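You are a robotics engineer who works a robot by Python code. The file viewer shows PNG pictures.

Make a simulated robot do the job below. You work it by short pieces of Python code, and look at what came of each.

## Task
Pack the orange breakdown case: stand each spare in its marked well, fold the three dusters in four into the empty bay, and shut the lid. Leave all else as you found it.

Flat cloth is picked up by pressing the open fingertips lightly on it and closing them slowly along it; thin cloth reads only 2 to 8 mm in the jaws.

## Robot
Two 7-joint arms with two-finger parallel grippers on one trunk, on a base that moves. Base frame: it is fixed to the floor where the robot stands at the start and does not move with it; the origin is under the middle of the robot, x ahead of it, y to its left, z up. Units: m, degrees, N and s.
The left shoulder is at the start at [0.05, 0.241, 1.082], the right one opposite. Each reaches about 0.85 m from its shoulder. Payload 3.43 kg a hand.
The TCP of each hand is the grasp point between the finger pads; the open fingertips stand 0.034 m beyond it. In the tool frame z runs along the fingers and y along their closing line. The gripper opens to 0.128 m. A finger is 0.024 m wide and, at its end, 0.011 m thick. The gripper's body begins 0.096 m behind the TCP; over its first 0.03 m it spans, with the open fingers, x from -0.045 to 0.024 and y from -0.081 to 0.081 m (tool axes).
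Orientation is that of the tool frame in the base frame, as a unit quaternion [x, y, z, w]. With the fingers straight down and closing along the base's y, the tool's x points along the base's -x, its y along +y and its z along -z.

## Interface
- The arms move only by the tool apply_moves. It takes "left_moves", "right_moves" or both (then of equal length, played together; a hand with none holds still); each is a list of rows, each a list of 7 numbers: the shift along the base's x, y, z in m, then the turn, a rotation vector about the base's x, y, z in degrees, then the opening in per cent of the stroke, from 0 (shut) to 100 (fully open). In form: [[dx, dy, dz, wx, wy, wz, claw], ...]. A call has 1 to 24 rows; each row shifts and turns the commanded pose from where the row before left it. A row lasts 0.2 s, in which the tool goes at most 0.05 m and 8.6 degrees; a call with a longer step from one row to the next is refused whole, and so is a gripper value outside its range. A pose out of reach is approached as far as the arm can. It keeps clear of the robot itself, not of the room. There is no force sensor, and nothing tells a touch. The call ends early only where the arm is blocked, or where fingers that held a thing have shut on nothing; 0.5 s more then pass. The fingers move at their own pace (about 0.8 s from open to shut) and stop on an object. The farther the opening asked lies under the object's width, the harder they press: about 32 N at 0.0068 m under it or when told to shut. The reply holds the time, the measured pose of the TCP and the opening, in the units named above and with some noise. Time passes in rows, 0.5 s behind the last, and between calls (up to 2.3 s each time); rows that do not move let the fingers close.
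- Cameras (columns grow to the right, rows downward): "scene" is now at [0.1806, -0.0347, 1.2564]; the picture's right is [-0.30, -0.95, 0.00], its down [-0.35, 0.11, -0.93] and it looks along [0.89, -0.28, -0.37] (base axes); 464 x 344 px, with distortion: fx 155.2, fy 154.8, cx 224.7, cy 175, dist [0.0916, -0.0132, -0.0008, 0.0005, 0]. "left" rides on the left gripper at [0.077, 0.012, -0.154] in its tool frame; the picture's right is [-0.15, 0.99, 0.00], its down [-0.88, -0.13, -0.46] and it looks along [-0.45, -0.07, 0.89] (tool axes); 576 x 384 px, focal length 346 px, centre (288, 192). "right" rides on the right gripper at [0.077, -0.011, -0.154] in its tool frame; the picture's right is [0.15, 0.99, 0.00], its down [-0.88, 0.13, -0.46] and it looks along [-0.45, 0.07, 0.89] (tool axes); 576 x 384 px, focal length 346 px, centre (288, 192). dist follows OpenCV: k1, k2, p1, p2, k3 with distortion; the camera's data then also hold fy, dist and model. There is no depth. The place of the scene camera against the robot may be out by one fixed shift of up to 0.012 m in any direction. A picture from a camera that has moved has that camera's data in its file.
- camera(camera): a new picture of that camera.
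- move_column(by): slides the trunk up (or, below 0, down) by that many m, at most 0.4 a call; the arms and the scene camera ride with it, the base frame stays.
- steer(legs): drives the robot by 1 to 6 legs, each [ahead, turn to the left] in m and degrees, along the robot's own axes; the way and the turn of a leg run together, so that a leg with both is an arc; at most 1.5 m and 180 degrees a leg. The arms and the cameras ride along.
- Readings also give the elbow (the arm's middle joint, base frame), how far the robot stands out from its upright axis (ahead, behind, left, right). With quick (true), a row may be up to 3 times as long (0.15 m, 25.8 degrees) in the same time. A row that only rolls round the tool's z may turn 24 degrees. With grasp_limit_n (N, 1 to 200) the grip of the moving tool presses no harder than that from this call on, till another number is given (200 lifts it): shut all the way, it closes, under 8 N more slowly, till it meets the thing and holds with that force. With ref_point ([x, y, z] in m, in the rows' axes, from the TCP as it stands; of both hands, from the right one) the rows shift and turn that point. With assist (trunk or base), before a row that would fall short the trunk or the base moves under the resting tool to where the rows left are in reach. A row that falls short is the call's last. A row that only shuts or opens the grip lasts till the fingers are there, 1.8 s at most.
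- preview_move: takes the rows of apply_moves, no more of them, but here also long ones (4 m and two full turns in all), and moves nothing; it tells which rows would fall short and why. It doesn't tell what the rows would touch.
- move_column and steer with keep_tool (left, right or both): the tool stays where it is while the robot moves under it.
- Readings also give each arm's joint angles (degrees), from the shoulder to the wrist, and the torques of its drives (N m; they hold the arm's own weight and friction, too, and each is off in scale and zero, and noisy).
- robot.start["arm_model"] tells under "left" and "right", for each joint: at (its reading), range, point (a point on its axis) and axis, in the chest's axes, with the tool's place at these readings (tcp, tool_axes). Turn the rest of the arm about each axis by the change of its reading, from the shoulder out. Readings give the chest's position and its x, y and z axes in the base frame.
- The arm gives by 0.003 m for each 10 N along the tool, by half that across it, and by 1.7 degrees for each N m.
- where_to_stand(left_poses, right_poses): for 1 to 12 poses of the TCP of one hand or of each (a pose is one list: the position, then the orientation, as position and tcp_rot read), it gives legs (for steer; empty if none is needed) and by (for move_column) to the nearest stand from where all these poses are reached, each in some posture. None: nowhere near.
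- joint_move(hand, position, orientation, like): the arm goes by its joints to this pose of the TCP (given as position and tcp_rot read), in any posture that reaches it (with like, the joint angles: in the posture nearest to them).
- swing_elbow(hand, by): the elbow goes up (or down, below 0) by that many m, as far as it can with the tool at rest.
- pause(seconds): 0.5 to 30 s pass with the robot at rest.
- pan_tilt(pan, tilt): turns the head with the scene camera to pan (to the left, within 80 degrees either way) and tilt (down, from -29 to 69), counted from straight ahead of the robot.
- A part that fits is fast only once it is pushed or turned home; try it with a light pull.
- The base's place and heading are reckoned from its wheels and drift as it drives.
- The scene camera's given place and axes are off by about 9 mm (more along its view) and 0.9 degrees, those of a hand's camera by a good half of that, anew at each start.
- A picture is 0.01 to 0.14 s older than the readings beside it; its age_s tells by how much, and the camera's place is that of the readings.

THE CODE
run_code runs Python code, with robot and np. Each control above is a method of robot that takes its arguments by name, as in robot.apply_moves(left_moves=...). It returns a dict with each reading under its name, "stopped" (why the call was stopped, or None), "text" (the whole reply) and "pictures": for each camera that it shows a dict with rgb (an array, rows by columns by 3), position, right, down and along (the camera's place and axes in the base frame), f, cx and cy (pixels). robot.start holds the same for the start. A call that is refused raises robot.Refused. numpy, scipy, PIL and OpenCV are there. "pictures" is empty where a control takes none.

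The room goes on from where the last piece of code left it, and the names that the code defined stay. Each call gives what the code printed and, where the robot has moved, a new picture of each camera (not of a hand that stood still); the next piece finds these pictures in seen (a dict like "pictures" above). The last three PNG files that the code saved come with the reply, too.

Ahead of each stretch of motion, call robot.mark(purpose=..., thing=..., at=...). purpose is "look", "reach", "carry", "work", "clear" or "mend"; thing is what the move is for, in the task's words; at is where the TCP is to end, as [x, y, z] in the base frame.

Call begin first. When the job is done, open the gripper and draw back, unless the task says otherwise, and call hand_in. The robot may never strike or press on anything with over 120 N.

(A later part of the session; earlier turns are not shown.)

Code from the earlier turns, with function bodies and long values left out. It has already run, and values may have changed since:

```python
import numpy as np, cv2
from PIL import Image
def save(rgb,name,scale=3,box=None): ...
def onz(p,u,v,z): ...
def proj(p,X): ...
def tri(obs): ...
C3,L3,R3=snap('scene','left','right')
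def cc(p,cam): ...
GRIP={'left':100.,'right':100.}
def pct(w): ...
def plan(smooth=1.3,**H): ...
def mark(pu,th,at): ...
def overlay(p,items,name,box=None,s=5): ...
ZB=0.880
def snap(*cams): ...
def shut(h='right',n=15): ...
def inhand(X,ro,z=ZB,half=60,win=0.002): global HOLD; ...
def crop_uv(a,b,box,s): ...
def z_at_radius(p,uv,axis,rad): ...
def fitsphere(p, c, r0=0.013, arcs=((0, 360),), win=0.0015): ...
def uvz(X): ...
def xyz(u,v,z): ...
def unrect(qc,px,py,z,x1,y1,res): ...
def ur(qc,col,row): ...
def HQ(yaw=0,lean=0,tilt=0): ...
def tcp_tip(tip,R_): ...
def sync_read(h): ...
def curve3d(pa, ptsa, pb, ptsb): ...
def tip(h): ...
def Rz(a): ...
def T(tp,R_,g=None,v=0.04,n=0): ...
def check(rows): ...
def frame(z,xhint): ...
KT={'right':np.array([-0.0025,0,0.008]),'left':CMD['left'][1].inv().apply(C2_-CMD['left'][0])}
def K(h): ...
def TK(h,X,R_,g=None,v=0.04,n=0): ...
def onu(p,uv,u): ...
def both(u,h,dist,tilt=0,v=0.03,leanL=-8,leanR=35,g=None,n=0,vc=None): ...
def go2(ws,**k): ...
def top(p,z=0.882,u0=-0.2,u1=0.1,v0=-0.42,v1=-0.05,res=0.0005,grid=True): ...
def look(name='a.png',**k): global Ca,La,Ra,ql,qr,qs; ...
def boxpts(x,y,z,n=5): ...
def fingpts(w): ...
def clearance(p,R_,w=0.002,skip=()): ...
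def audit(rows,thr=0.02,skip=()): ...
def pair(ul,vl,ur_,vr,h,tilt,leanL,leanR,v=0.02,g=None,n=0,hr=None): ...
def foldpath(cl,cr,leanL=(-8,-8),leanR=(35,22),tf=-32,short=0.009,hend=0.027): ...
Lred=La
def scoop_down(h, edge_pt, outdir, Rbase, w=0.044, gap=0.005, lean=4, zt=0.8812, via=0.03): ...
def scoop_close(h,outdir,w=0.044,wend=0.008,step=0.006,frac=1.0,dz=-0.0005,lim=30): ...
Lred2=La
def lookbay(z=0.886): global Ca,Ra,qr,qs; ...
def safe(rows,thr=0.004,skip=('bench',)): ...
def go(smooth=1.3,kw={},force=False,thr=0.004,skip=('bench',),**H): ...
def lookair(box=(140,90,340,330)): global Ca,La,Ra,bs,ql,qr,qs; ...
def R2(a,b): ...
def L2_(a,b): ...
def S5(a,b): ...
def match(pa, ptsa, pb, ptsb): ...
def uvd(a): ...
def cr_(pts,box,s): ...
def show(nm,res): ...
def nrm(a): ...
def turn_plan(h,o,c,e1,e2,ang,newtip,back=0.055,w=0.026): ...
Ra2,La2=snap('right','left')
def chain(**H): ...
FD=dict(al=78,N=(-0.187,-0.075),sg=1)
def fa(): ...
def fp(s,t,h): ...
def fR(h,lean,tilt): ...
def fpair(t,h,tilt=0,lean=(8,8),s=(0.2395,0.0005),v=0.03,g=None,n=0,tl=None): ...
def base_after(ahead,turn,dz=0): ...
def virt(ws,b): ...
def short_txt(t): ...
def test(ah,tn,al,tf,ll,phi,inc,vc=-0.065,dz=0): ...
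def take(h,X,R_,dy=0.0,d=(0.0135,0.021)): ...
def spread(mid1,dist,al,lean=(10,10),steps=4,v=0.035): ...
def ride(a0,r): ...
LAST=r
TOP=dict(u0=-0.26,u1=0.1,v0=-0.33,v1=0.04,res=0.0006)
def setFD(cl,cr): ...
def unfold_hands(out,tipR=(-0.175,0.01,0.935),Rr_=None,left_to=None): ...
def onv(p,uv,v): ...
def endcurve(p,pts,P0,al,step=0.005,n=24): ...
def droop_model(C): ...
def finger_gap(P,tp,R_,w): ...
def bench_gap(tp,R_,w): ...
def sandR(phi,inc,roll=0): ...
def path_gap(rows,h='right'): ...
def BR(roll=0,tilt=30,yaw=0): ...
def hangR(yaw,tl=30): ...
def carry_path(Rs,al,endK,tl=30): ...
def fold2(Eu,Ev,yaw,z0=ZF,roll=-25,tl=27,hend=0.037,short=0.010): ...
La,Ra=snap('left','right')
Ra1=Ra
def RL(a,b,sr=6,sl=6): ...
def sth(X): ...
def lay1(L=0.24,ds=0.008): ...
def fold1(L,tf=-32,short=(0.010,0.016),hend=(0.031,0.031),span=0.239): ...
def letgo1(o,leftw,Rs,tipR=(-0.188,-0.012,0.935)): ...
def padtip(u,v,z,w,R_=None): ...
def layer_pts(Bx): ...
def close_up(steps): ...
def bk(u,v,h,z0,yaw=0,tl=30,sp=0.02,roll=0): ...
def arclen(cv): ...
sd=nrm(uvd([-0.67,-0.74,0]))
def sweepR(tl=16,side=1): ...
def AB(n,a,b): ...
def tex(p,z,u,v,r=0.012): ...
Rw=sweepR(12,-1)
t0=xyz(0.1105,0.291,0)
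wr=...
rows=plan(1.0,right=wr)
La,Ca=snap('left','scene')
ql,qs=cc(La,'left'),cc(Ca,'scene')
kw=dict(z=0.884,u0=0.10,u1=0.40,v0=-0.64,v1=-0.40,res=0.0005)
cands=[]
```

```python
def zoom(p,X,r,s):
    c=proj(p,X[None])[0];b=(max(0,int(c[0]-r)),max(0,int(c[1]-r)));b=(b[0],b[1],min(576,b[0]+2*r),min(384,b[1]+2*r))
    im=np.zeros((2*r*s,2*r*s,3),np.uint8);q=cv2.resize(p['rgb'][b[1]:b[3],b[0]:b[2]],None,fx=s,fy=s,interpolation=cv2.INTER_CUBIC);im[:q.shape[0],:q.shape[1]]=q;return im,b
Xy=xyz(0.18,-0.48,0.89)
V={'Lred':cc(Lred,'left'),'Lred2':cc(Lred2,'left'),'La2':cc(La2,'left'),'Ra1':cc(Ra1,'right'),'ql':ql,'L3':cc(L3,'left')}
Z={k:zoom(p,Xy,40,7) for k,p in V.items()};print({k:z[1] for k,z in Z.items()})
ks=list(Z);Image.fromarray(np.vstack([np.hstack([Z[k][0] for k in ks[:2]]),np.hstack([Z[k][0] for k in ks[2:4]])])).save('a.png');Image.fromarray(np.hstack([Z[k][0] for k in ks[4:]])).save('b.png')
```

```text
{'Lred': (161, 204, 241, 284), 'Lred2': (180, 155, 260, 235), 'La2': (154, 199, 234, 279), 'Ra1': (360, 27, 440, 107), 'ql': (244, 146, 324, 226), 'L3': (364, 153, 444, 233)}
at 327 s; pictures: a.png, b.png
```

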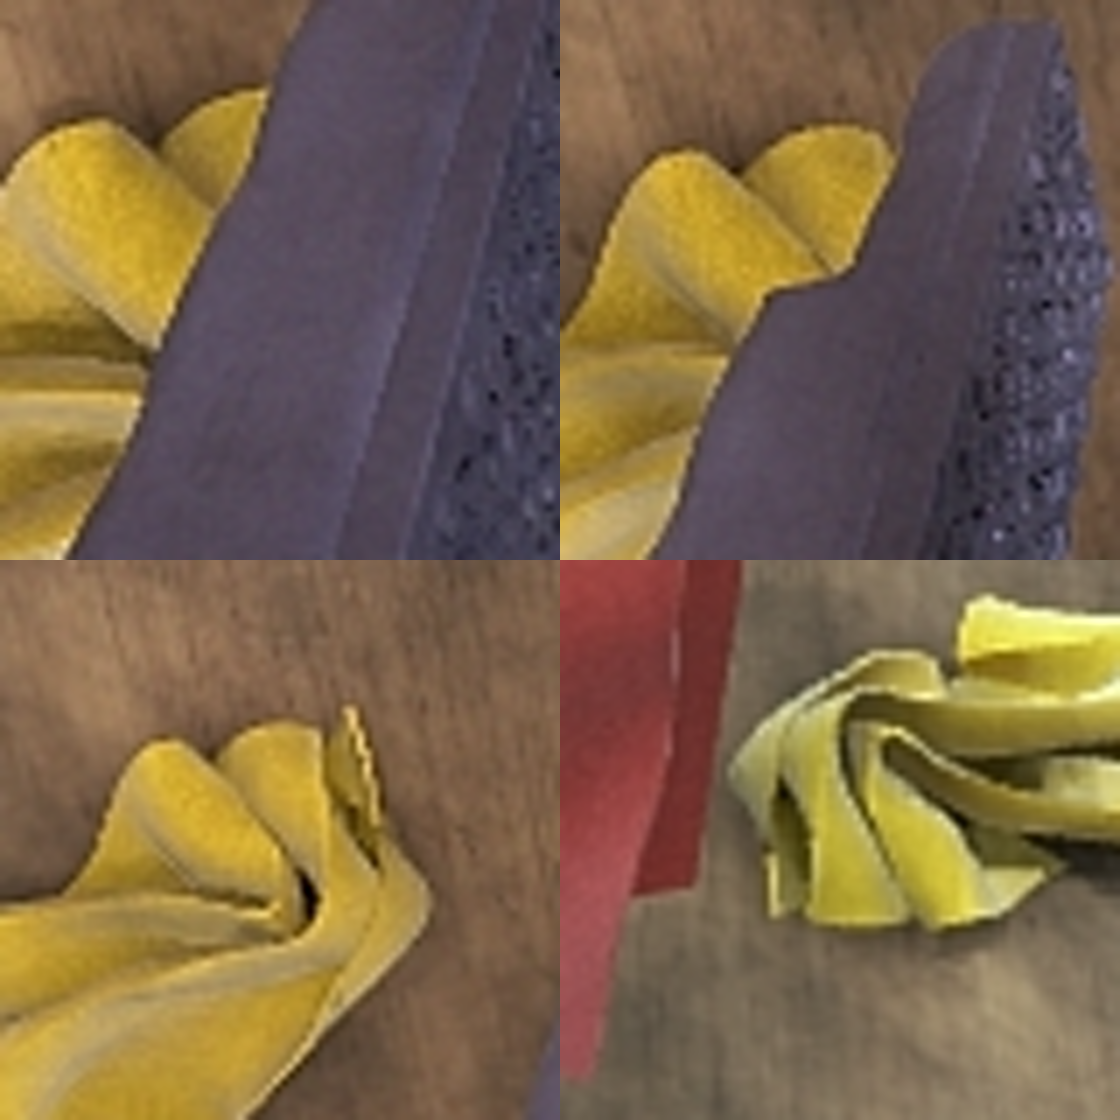

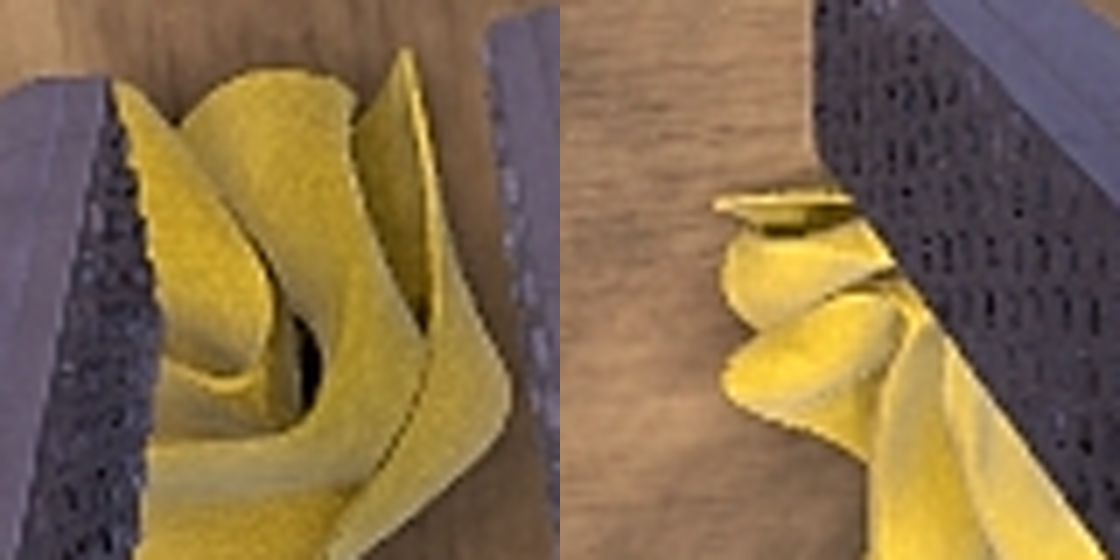

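```python
def zp(k,a,b): return (V[k],*crop_uv(a,b,Z[k][1],7))
X,e=tri([zp('ql',405,48),zp('La2',352,148),zp('L3',155,203)]);print(uvz(X),e)
X,e=tri([zp('ql',405,48),zp('Ra1',213,355)]);print(uvz(X),e)
X,e=tri([zp('ql',405,48),(qs,*crop_uv(697,643,(35,195,125,270),12))]);print(uvz(X),e)
print('top edge')
for X,e in curve3d(V['ql'],[zp('ql',*q)[1:] for q in [(405,48),(420,120),(430,200),(432,280),(428,345),(405,420)]],qs,np.array(cr_([(697,643),(640,643),(580,642),(535,635),(500,600),(470,560)],(35,195,125,270),12))): print(uvz(X),round(e*1000,1))
print('top edge Ra1')
for X,e in curve3d(V['ql'],[zp('ql',*q)[1:] for q in [(405,48),(420,120),(430,200),(432,280),(428,345),(405,420)]],V['Ra1'],np.array([zp('Ra1',*q)[1:] for q in [(213,355),(208,300),(208,250),(220,205),(245,150),(290,115)]])): print(uvz(X),round(e*1000,1))
for nm,a,b in (('pleat near',(355,110),(248,355)),('pleat top',(280,72),(300,362)),('base',(355,128),(240,350))):
    X,e=tri([zp('ql',*a),zp('Ra1',*b)]);print(nm,uvz(X),round(e[0]*1000,1))
for q in [(100,315),(725,882)]: print(uvz(onz(ql,*crop_uv(*q,(140,130,340,300),6),0.882)))
Image.fromarray(np.hstack([top(V['La2'],**kw),top(V['Lred2'],**kw)])).save('a.png')
```

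```text
[ 0.1633 -0.4521  0.869 ] [0.001800462733319359, 0.0006648858838569974, 0.001344358895917665]
[ 0.1558 -0.4433  0.8935] [0.0005712500434301214, 0.0005712500434300182]
[ 0.1558 -0.4486  0.8862] [0.003700908514441862, 0.0037009085144419657]
top edge
[ 0.1558 -0.4486  0.8862] 3.7
[ 0.1577 -0.4571  0.8837] 0.1
[ 0.1552 -0.4665  0.8917] 0.0
[ 0.1538 -0.4757  0.8996] 0.0
[ 0.148  -0.4763  0.9216] 0.0
[ 0.1473 -0.4779  0.9381] 1.6
top edge Ra1
[ 0.1518 -0.4405  0.9035] 0.0
[ 0.1467 -0.4465  0.9165] 0.0
[ 0.1486 -0.459   0.9125] 0.4
[ 0.1543 -0.4755  0.9   ] 0.6
[ 0.1598 -0.4903  0.8889] 0.3
[ 0.1871 -0.5313  0.8279] 0.0
pleat near [ 0.1681 -0.4543  0.886 ] 1.4
pleat top [ 0.1775 -0.4461  0.8925] 2.6
base [ 0.1678 -0.4575  0.8848] 0.3
[ 0.3518 -0.4748  0.882 ]
[ 0.2349 -0.6043  0.882 ]
at 327 s; pictures: a.png
```

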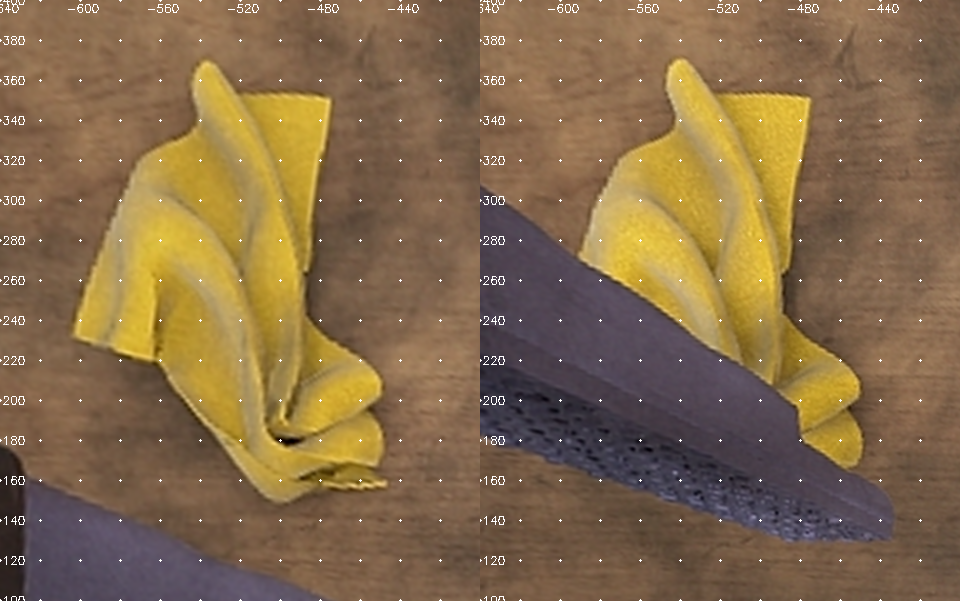

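```python
RY=HQ(90,26)
ty=xyz(0.155,-0.4576,0.886);zy=RY.apply([0,0,1])
wl=[T(ty-0.06*zy,RY,pct(0.02),v=0.03),T(ty-0.028*zy,RY,v=0.015)]
wr=[T(xyz(-0.03,0.03,1.12),HQ(-105,45,3),pct(0.028)),T(xyz(-0.03,-0.05,1.14),HQ(-90,58))]
rows=plan(left=wl,right=wr);print(check(rows));audit(rows,0.04)
mark('reach','yellow duster',tcp_tip(ty,RY))
go(left=wl,right=wr)
La,Ra=snap('left','right');ql,qr=cc(La,'left'),cc(Ra,'right');bL=(200,90,380,240);save(La['rgb'],'a.png',6,bL)
overlay(ql,[(np.array([ty+RY.apply([x,y,0]) for x in np.linspace(-.012,.012,5) for y in (-.01,-.021,.01,.021)]),(0,0,255))],'b.png',bL,6)
```

```text
every row is in reach
left 11 {'bench': (0.0259, 10)}
right 11 {}
left t 329.5 N 11 [0.8368 0.5137 0.9429] err [ 0.5 -0.2  1.2] w 0.0195 q [103.8, 33.2, -124.2, 66.0, -87.5, 88.4, -47.8] cz 1.1907
right t 329.5 N 11 [0.6139 0.1247 1.1576] err [ 1.7  0.  -0.4] w 0.0279 q [79.3, 37.0, -56.0, 85.2, -53.9, 81.9, -51.6] cz 1.1907
at 330 s; pictures: scene, right, left, a.png, b.png
```

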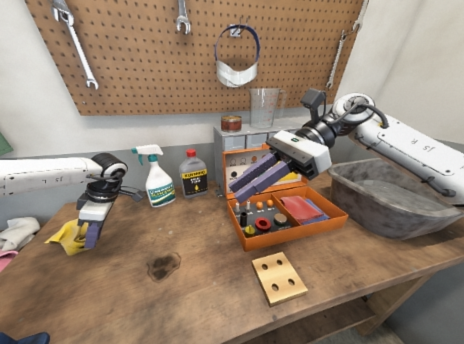

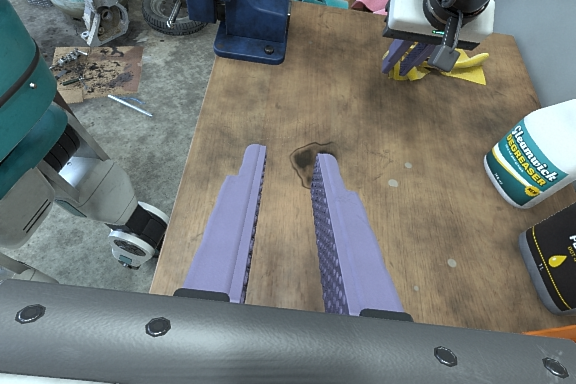

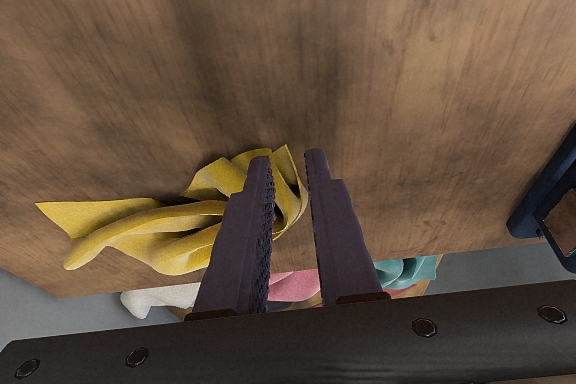

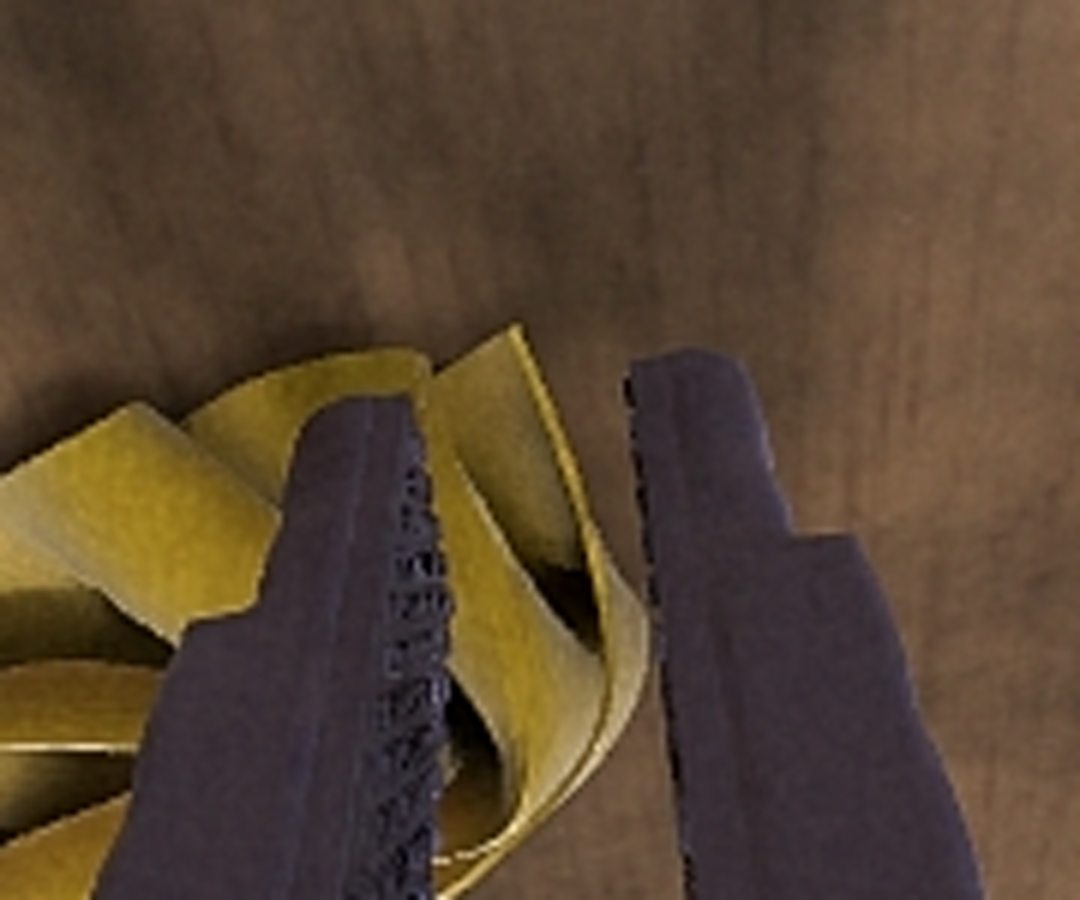

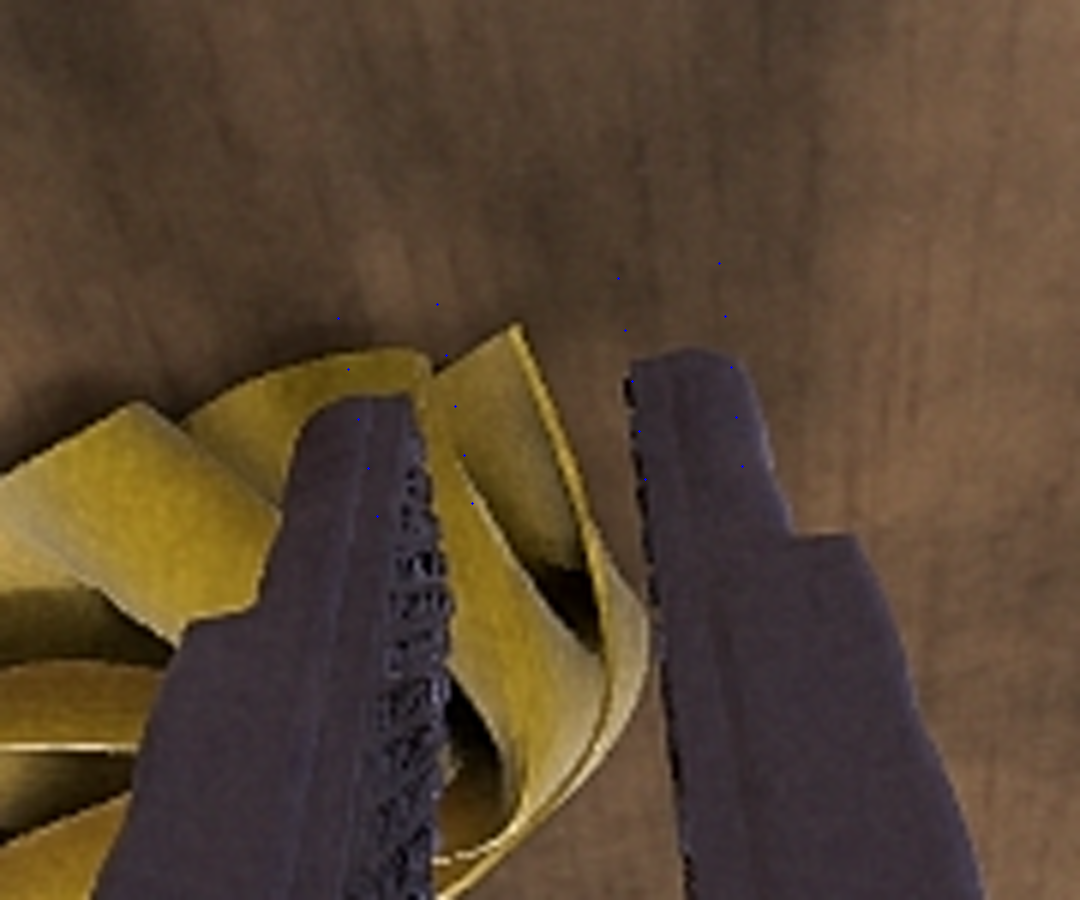

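```python
import inspect
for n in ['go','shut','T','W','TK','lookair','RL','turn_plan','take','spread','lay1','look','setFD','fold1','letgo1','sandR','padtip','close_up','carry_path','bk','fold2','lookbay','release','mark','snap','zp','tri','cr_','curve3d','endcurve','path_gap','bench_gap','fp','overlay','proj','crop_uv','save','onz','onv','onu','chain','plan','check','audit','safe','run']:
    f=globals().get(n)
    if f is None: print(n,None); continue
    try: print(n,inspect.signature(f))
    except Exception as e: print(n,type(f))
print(ty,uvz(ty),zy)
print(uvz(tip('left')) if callable(tip) else tip)
print(list(V.keys())[-10:])
print(FD,KT,TOP)
```

```text
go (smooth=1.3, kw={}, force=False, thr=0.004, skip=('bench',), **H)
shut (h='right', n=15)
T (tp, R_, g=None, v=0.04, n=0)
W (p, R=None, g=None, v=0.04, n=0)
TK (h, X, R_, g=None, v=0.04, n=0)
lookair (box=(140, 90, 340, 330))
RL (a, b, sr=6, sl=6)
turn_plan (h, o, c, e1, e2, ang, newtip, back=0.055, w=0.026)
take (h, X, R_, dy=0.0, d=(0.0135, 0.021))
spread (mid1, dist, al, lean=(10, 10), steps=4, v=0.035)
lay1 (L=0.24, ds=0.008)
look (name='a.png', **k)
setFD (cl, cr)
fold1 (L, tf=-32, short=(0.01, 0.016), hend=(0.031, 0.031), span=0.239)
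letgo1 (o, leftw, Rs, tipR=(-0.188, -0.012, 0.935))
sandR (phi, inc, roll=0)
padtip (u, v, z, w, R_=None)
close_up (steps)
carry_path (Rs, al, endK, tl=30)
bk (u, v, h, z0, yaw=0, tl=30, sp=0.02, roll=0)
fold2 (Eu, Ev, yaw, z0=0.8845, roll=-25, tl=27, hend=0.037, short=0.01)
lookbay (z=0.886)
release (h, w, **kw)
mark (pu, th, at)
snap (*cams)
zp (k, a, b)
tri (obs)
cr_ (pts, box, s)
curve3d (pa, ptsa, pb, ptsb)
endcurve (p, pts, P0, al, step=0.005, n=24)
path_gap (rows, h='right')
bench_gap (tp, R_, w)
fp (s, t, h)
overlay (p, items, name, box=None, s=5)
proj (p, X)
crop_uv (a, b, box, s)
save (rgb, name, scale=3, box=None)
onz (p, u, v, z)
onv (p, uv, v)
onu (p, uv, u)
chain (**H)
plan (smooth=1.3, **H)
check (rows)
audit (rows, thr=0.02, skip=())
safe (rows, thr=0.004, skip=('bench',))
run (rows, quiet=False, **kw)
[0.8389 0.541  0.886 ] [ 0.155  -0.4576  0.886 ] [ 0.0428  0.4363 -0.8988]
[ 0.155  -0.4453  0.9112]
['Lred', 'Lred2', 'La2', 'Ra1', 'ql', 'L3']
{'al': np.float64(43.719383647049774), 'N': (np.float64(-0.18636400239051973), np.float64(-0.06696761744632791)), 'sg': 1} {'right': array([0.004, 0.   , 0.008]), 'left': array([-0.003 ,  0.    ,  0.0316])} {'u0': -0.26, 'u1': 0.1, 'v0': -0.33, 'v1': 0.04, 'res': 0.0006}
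at 330 s; pictures: none, as the robot has not moved
```

```python
import dis
r=snap('scene','left','right')
print(type(r), list(r.keys()) if isinstance(r,dict) else len(r))
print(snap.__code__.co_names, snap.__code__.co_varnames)
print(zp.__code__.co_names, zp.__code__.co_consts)
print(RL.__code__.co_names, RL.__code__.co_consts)
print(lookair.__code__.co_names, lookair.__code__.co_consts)
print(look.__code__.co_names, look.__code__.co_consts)
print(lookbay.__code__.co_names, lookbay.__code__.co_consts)
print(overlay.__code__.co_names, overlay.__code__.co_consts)
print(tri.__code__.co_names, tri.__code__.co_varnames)
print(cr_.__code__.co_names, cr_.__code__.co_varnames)
```

```text
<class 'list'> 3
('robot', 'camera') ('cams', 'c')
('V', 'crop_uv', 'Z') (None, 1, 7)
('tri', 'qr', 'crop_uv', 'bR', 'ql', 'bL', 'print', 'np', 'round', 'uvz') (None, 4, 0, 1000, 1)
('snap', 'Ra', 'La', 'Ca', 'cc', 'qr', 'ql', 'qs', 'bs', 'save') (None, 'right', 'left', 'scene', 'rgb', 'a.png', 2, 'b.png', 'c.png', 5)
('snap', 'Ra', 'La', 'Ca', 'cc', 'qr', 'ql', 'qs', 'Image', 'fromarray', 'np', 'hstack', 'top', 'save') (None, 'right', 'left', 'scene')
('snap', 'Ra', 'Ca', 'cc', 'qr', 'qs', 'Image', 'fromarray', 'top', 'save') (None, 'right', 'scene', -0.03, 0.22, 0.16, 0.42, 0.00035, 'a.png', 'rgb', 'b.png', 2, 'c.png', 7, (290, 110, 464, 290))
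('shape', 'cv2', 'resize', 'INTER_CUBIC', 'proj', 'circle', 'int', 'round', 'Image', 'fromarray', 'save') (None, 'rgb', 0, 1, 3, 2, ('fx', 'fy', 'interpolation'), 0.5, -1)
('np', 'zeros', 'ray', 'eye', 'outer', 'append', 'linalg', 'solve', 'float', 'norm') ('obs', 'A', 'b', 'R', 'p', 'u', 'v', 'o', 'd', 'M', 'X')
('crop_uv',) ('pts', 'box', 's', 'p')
at 330 s; pictures: none, as the robot has not moved
```

```python
Ca,La,Ra=r
ql,qr,qs=cc(La),cc(Ra),cc(Ca) if cc.__code__.co_argcount==1 else (La,Ra,Ca)
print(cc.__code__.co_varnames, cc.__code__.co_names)
save(La['rgb'],'a.png',2)
save(La['rgb'],'b.png',6,(200,90,380,240))
save(Ca['rgb'],'c.png',2)
```

```text
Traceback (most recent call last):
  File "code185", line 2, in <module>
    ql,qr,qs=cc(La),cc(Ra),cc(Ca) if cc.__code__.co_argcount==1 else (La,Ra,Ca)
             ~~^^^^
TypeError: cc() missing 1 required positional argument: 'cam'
at 330 s; pictures: none, as the robot has not moved
```

```python
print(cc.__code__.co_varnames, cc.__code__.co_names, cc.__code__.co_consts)
print(type(La), La.keys())
save(La['rgb'],'a.png',2)
save(La['rgb'],'b.png',6,(200,90,380,240))
save(Ca['rgb'],'c.png',2)
```

```text
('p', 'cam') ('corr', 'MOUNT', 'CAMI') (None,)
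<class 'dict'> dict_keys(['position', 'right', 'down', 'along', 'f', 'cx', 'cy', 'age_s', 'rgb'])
at 330 s; pictures: a.png, b.png, c.png
```

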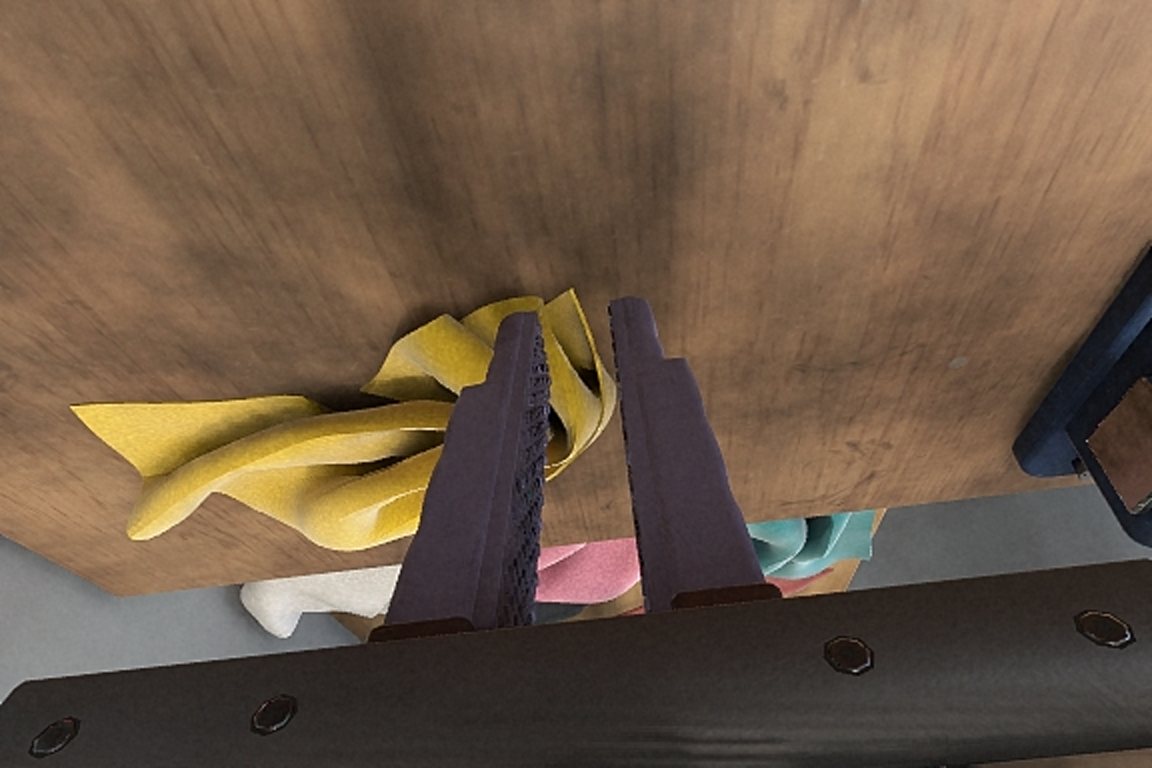

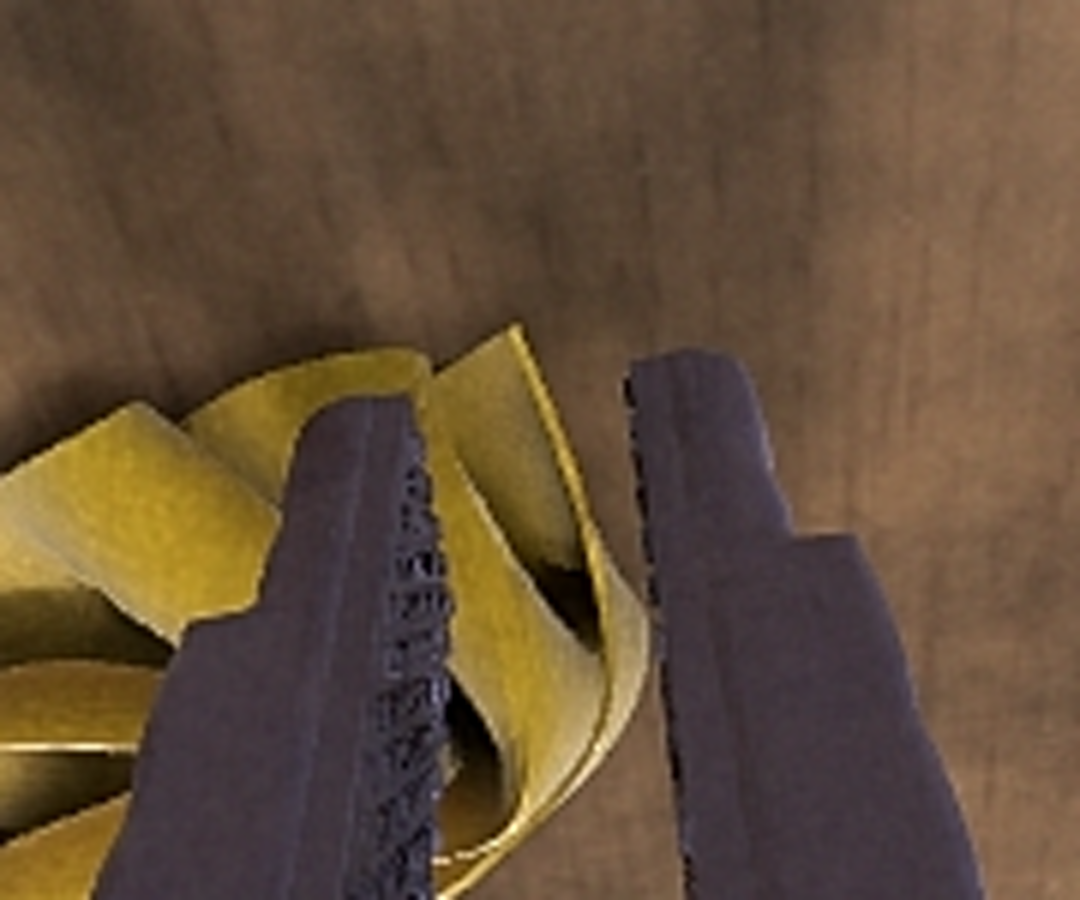

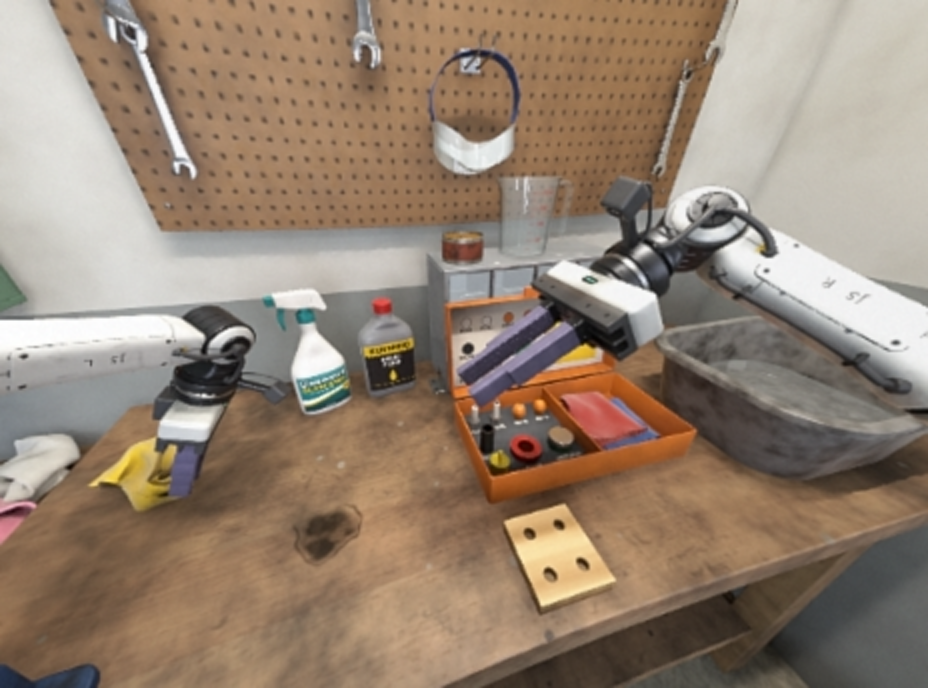

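```python
ql=cc(La,'left'); qr=cc(Ra,'right'); qs=cc(Ca,'scene')
bL=(200,90,380,240)
ty2=ty+(xyz(-0.0025,0,0)-xyz(0,0,0))
Rm=RY.as_matrix() if hasattr(RY,'as_matrix') else np.array(RY)
print(np.round([uvd(Rm[:,i]) for i in range(3)],3))
im=cv2.resize(La['rgb'][bL[1]:bL[3],bL[0]:bL[2]],None,fx=6,fy=6,interpolation=cv2.INTER_CUBIC).copy()
def px(X):
    a=np.array(proj(ql,X)).ravel()[:2]; return (int((a[0]+0.5-bL[0])*6),int((a[1]+0.5-bL[1])*6))
for w in (0.019,):
  for s in (-1,1):
    P=[ty2+Rm@np.array([x,s*y,0]) for x,y in ((-.009,w/2),(.009,w/2),(.009,w/2+.009),(-.009,w/2+.009))]
    cv2.polylines(im,[np.array([px(p) for p in P])],True,(255,0,0),1)
for z in (0.885,0.891,0.897,0.903):
    print(z,[np.round(uvz(onz(ql,*crop_uv(a,b,bL,6),z)),4) for a,b in ((517,325),(585,520),(610,650),(435,375),(460,460))])
Image.fromarray(im).save('a.png')
print(GRIP,np.round(uvz(tip('left')),4))
```

```text
[[-0.     0.899 -0.438]
 [-1.     0.     0.   ]
 [-0.    -0.438 -0.899]]
0.885 [array([ 0.1565, -0.4475,  0.885 ]), array([ 0.1529, -0.4815,  0.885 ]), array([ 0.1527, -0.5085,  0.885 ]), array([ 0.1665, -0.4533,  0.885 ]), array([ 0.166 , -0.4677,  0.885 ])]
0.891 [array([ 0.1561, -0.4416,  0.891 ]), array([ 0.1526, -0.4744,  0.891 ]), array([ 0.1524, -0.5003,  0.891 ]), array([ 0.1657, -0.4472,  0.891 ]), array([ 0.1652, -0.4611,  0.891 ])]
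0.897 [array([ 0.1556, -0.4357,  0.897 ]), array([ 0.1523, -0.4672,  0.897 ]), array([ 0.152 , -0.4922,  0.897 ]), array([ 0.1648, -0.4411,  0.897 ]), array([ 0.1644, -0.4545,  0.897 ])]
0.903 [array([ 0.1551, -0.4298,  0.903 ]), array([ 0.152 , -0.4601,  0.903 ]), array([ 0.1517, -0.484 ,  0.903 ]), array([ 0.164, -0.435,  0.903]), array([ 0.1636, -0.4478,  0.903 ])]
{'left': 15.625, 'right': 21.875} [ 0.155  -0.4453  0.9112]
at 330 s; pictures: a.png
```

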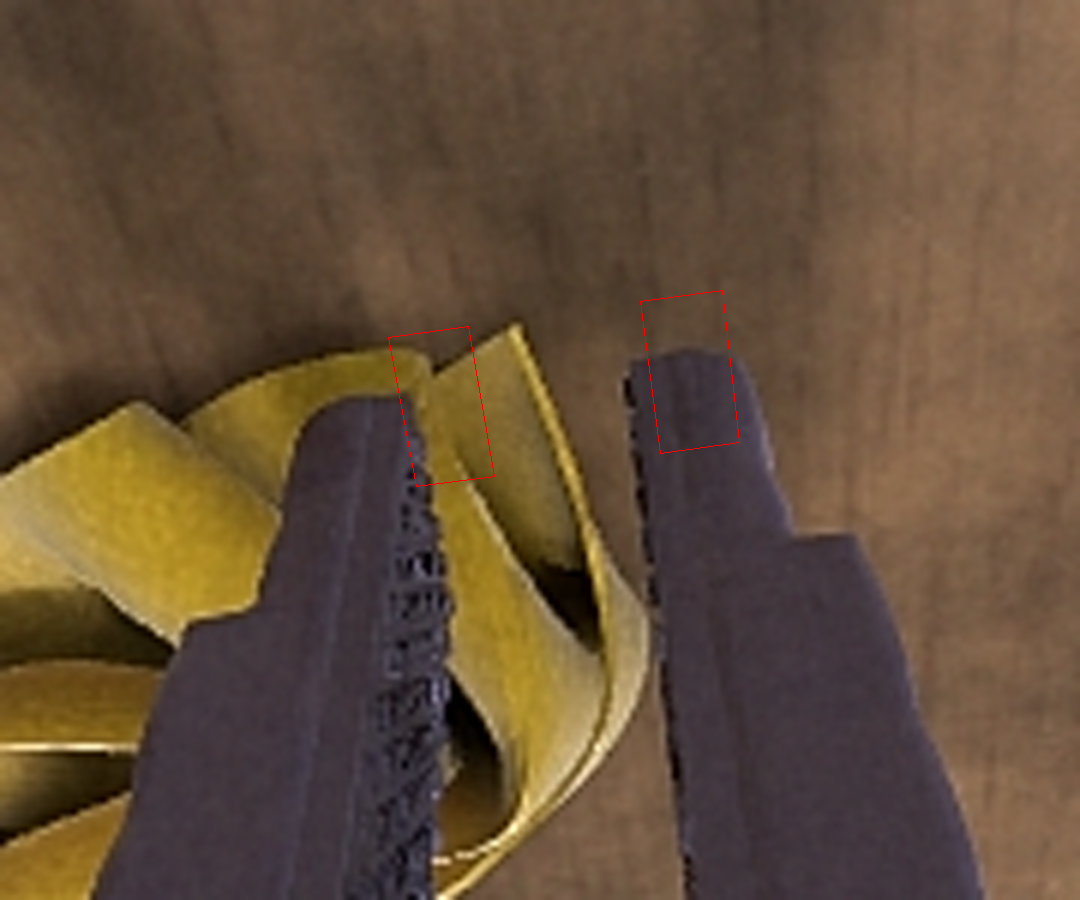

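```python
ty2=xyz(0.152,-0.4576,0.886)
mark('reach','yellow duster corner',tcp_tip(ty2,RY) if tcp_tip.__code__.co_argcount==2 else ty2-0.034*zy)
go(left=[T(ty2-0.012*zy,RY,v=.012),T(ty2,RY,v=.007)])
shut('left',30)
print(LAST.keys() if hasattr(LAST,'keys') else LAST)
```

```text
left t 330.8 N 5 [0.8346 0.5257 0.9186] err [ 0.1 -0.7  2. ] w 0.0195 q [101.7, 34.7, -124.9, 67.0, -88.9, 85.8, -47.2] cz 1.1907
left t 331.5 N 1 [0.8346 0.5258 0.9186] err [ 0.1 -0.6  2. ] w 0.0019 q [101.7, 34.7, -124.9, 67.0, -88.9, 85.8, -47.2] cz 1.1907
dict_keys(['stopped', 'text', 'time_s', 'left_position', 'left_tcp_rot', 'left_grip_width', 'left_joint angles', 'left_joint torques', 'left_elbow', 'right_position', 'right_tcp_rot', 'right_grip_width', 'right_joint angles', 'right_joint torques', 'right_elbow', "left joints allow a turn about the tool's z of", 'trunk travel left (down, up)', 'robot x, y, heading', 'stands out', 'chest position', 'chest axes', 'head pan, tilt', 'pictures'])
at 332 s; pictures: scene, left
```

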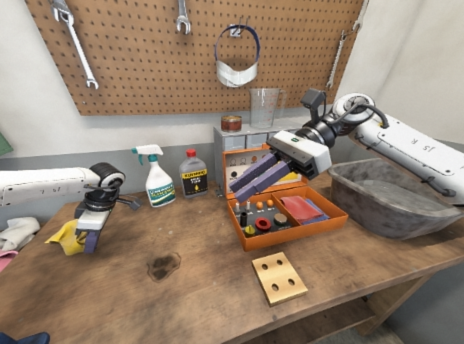

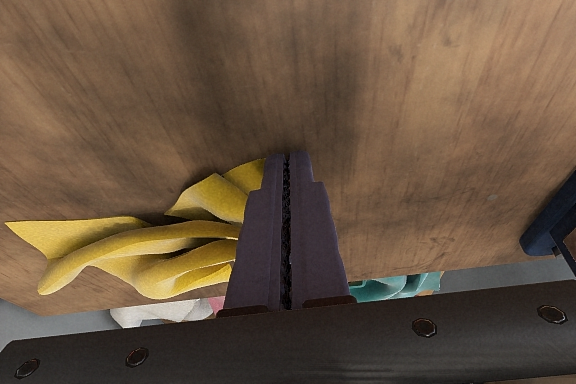

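```python
print([np.round(uvz(onz(qs,a,b,ZB)),3) for a,b in ((164,265),(148,268),(181,256),(160,281),(165,252))])
p0=tip('left')
wl=[T(p0+[0,0,.02],RY,v=.012),T(p0+[0,0,.12],RY,v=.03),T(xyz(0.11,-0.40,1.17),HQ(88,8),v=.035),T(xyz(0.01,-0.29,1.24),HQ(85,-10),v=.03)]
rows=plan(left=wl)
print(check(rows)); print(audit(rows,thr=0.03))
```

```text
[array([ 0.03 , -0.239,  0.88 ]), array([ 0.036, -0.281,  0.88 ]), array([ 0.043, -0.191,  0.88 ]), array([-0.011, -0.246,  0.88 ]), array([ 0.072, -0.238,  0.88 ])]
every row is in reach
left 17 {'bench': (0.0053, 0)}
None
at 332 s; pictures: scene
```

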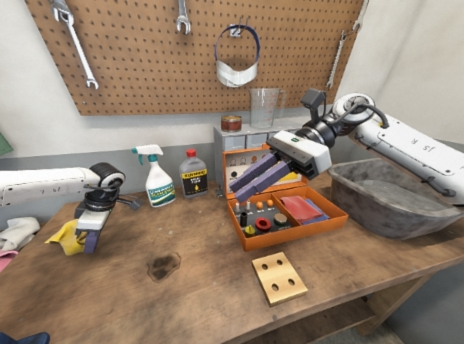

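```python
mark('carry','yellow duster',xyz(0.01,-0.29,1.24)-0.034*HQ(85,-10).apply([0,0,1]) if hasattr(RY,'apply') else xyz(0.01,-0.29,1.27))
go(left=wl)
```

```text
left t 335.5 N 17 [0.6782 0.3935 1.2753] err [-0.6 -0.7  1.8] w 0.0019 q [138.5, 40.2, -104.7, 78.0, -50.7, 105.9, -39.6] cz 1.1913
at 336 s; pictures: scene, left
```

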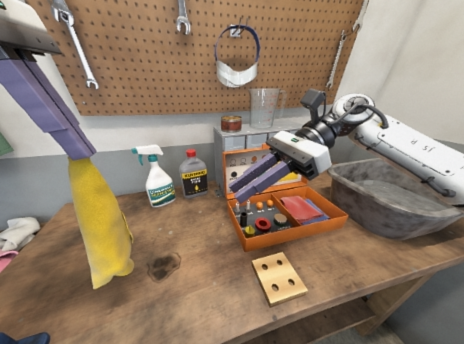

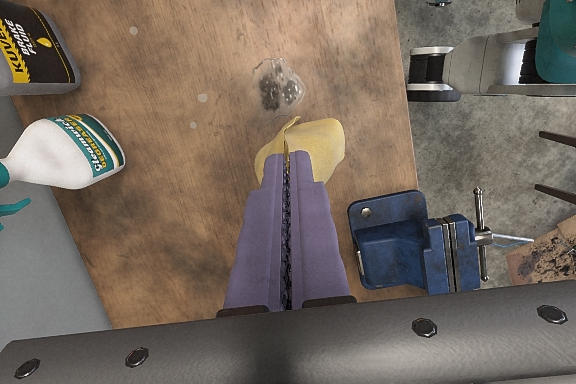

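```python
lookair((40,130,200,320))
```

```text
at 338 s; pictures: a.png, b.png, c.png
```

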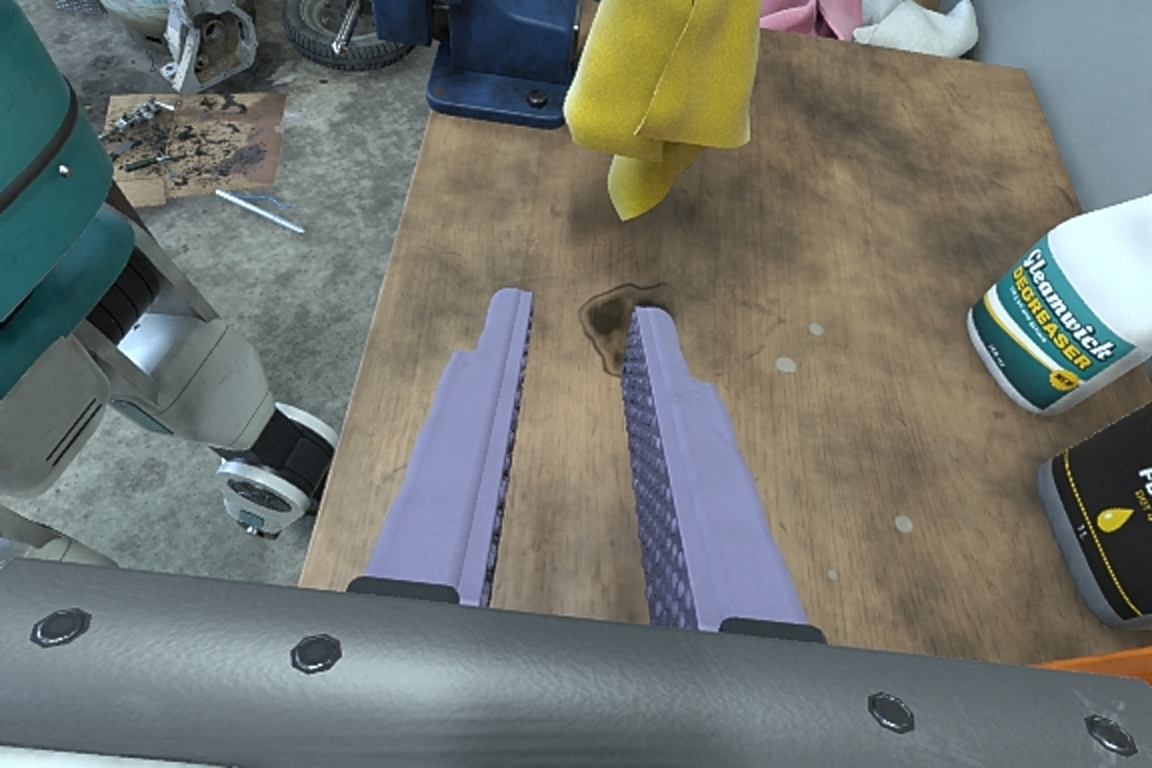

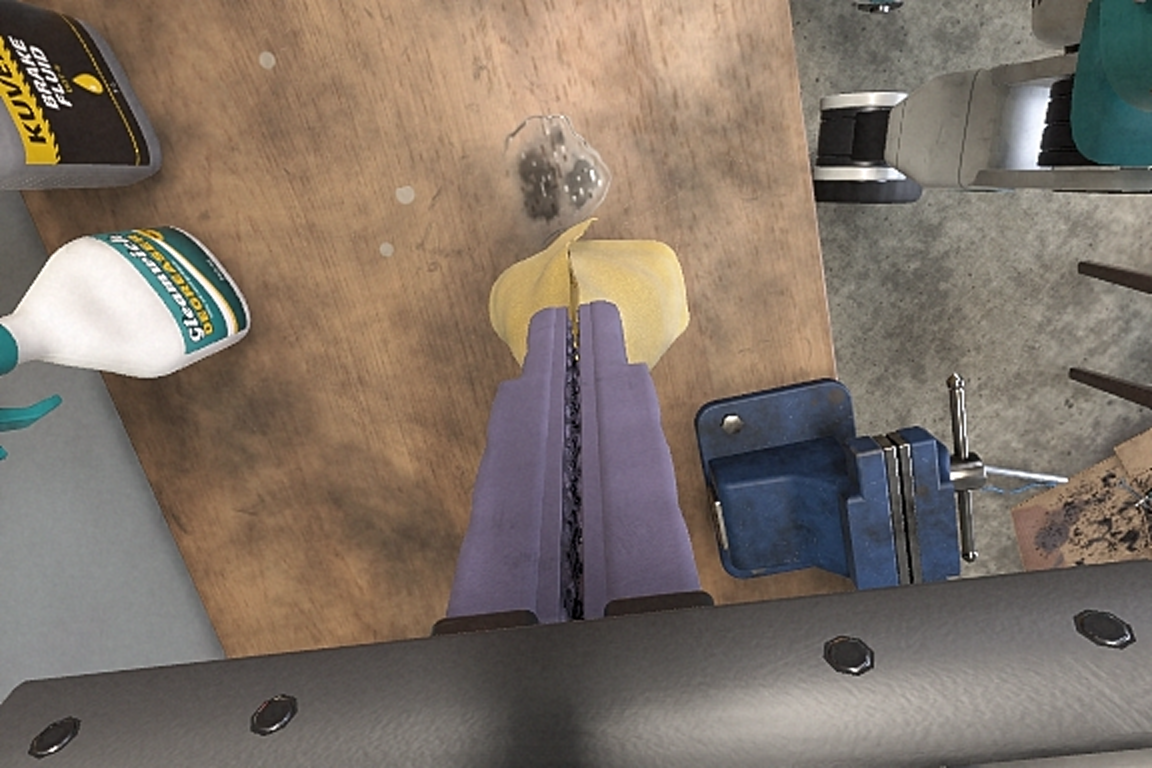

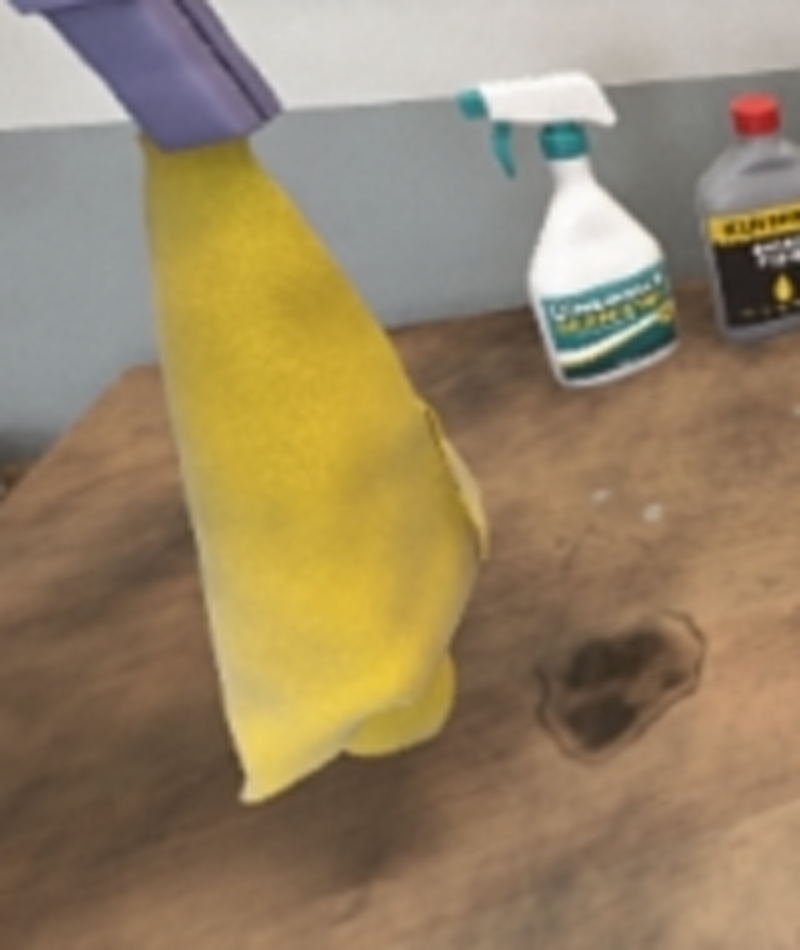

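```python
lookair((40,130,200,320))
bR=(260,0,400,130); bL=(230,90,370,200)
save(Ra['rgb'],'a.png',7,bR); save(La['rgb'],'b.png',7,bL)
```

```text
at 340 s; pictures: c.png, a.png, b.png
```

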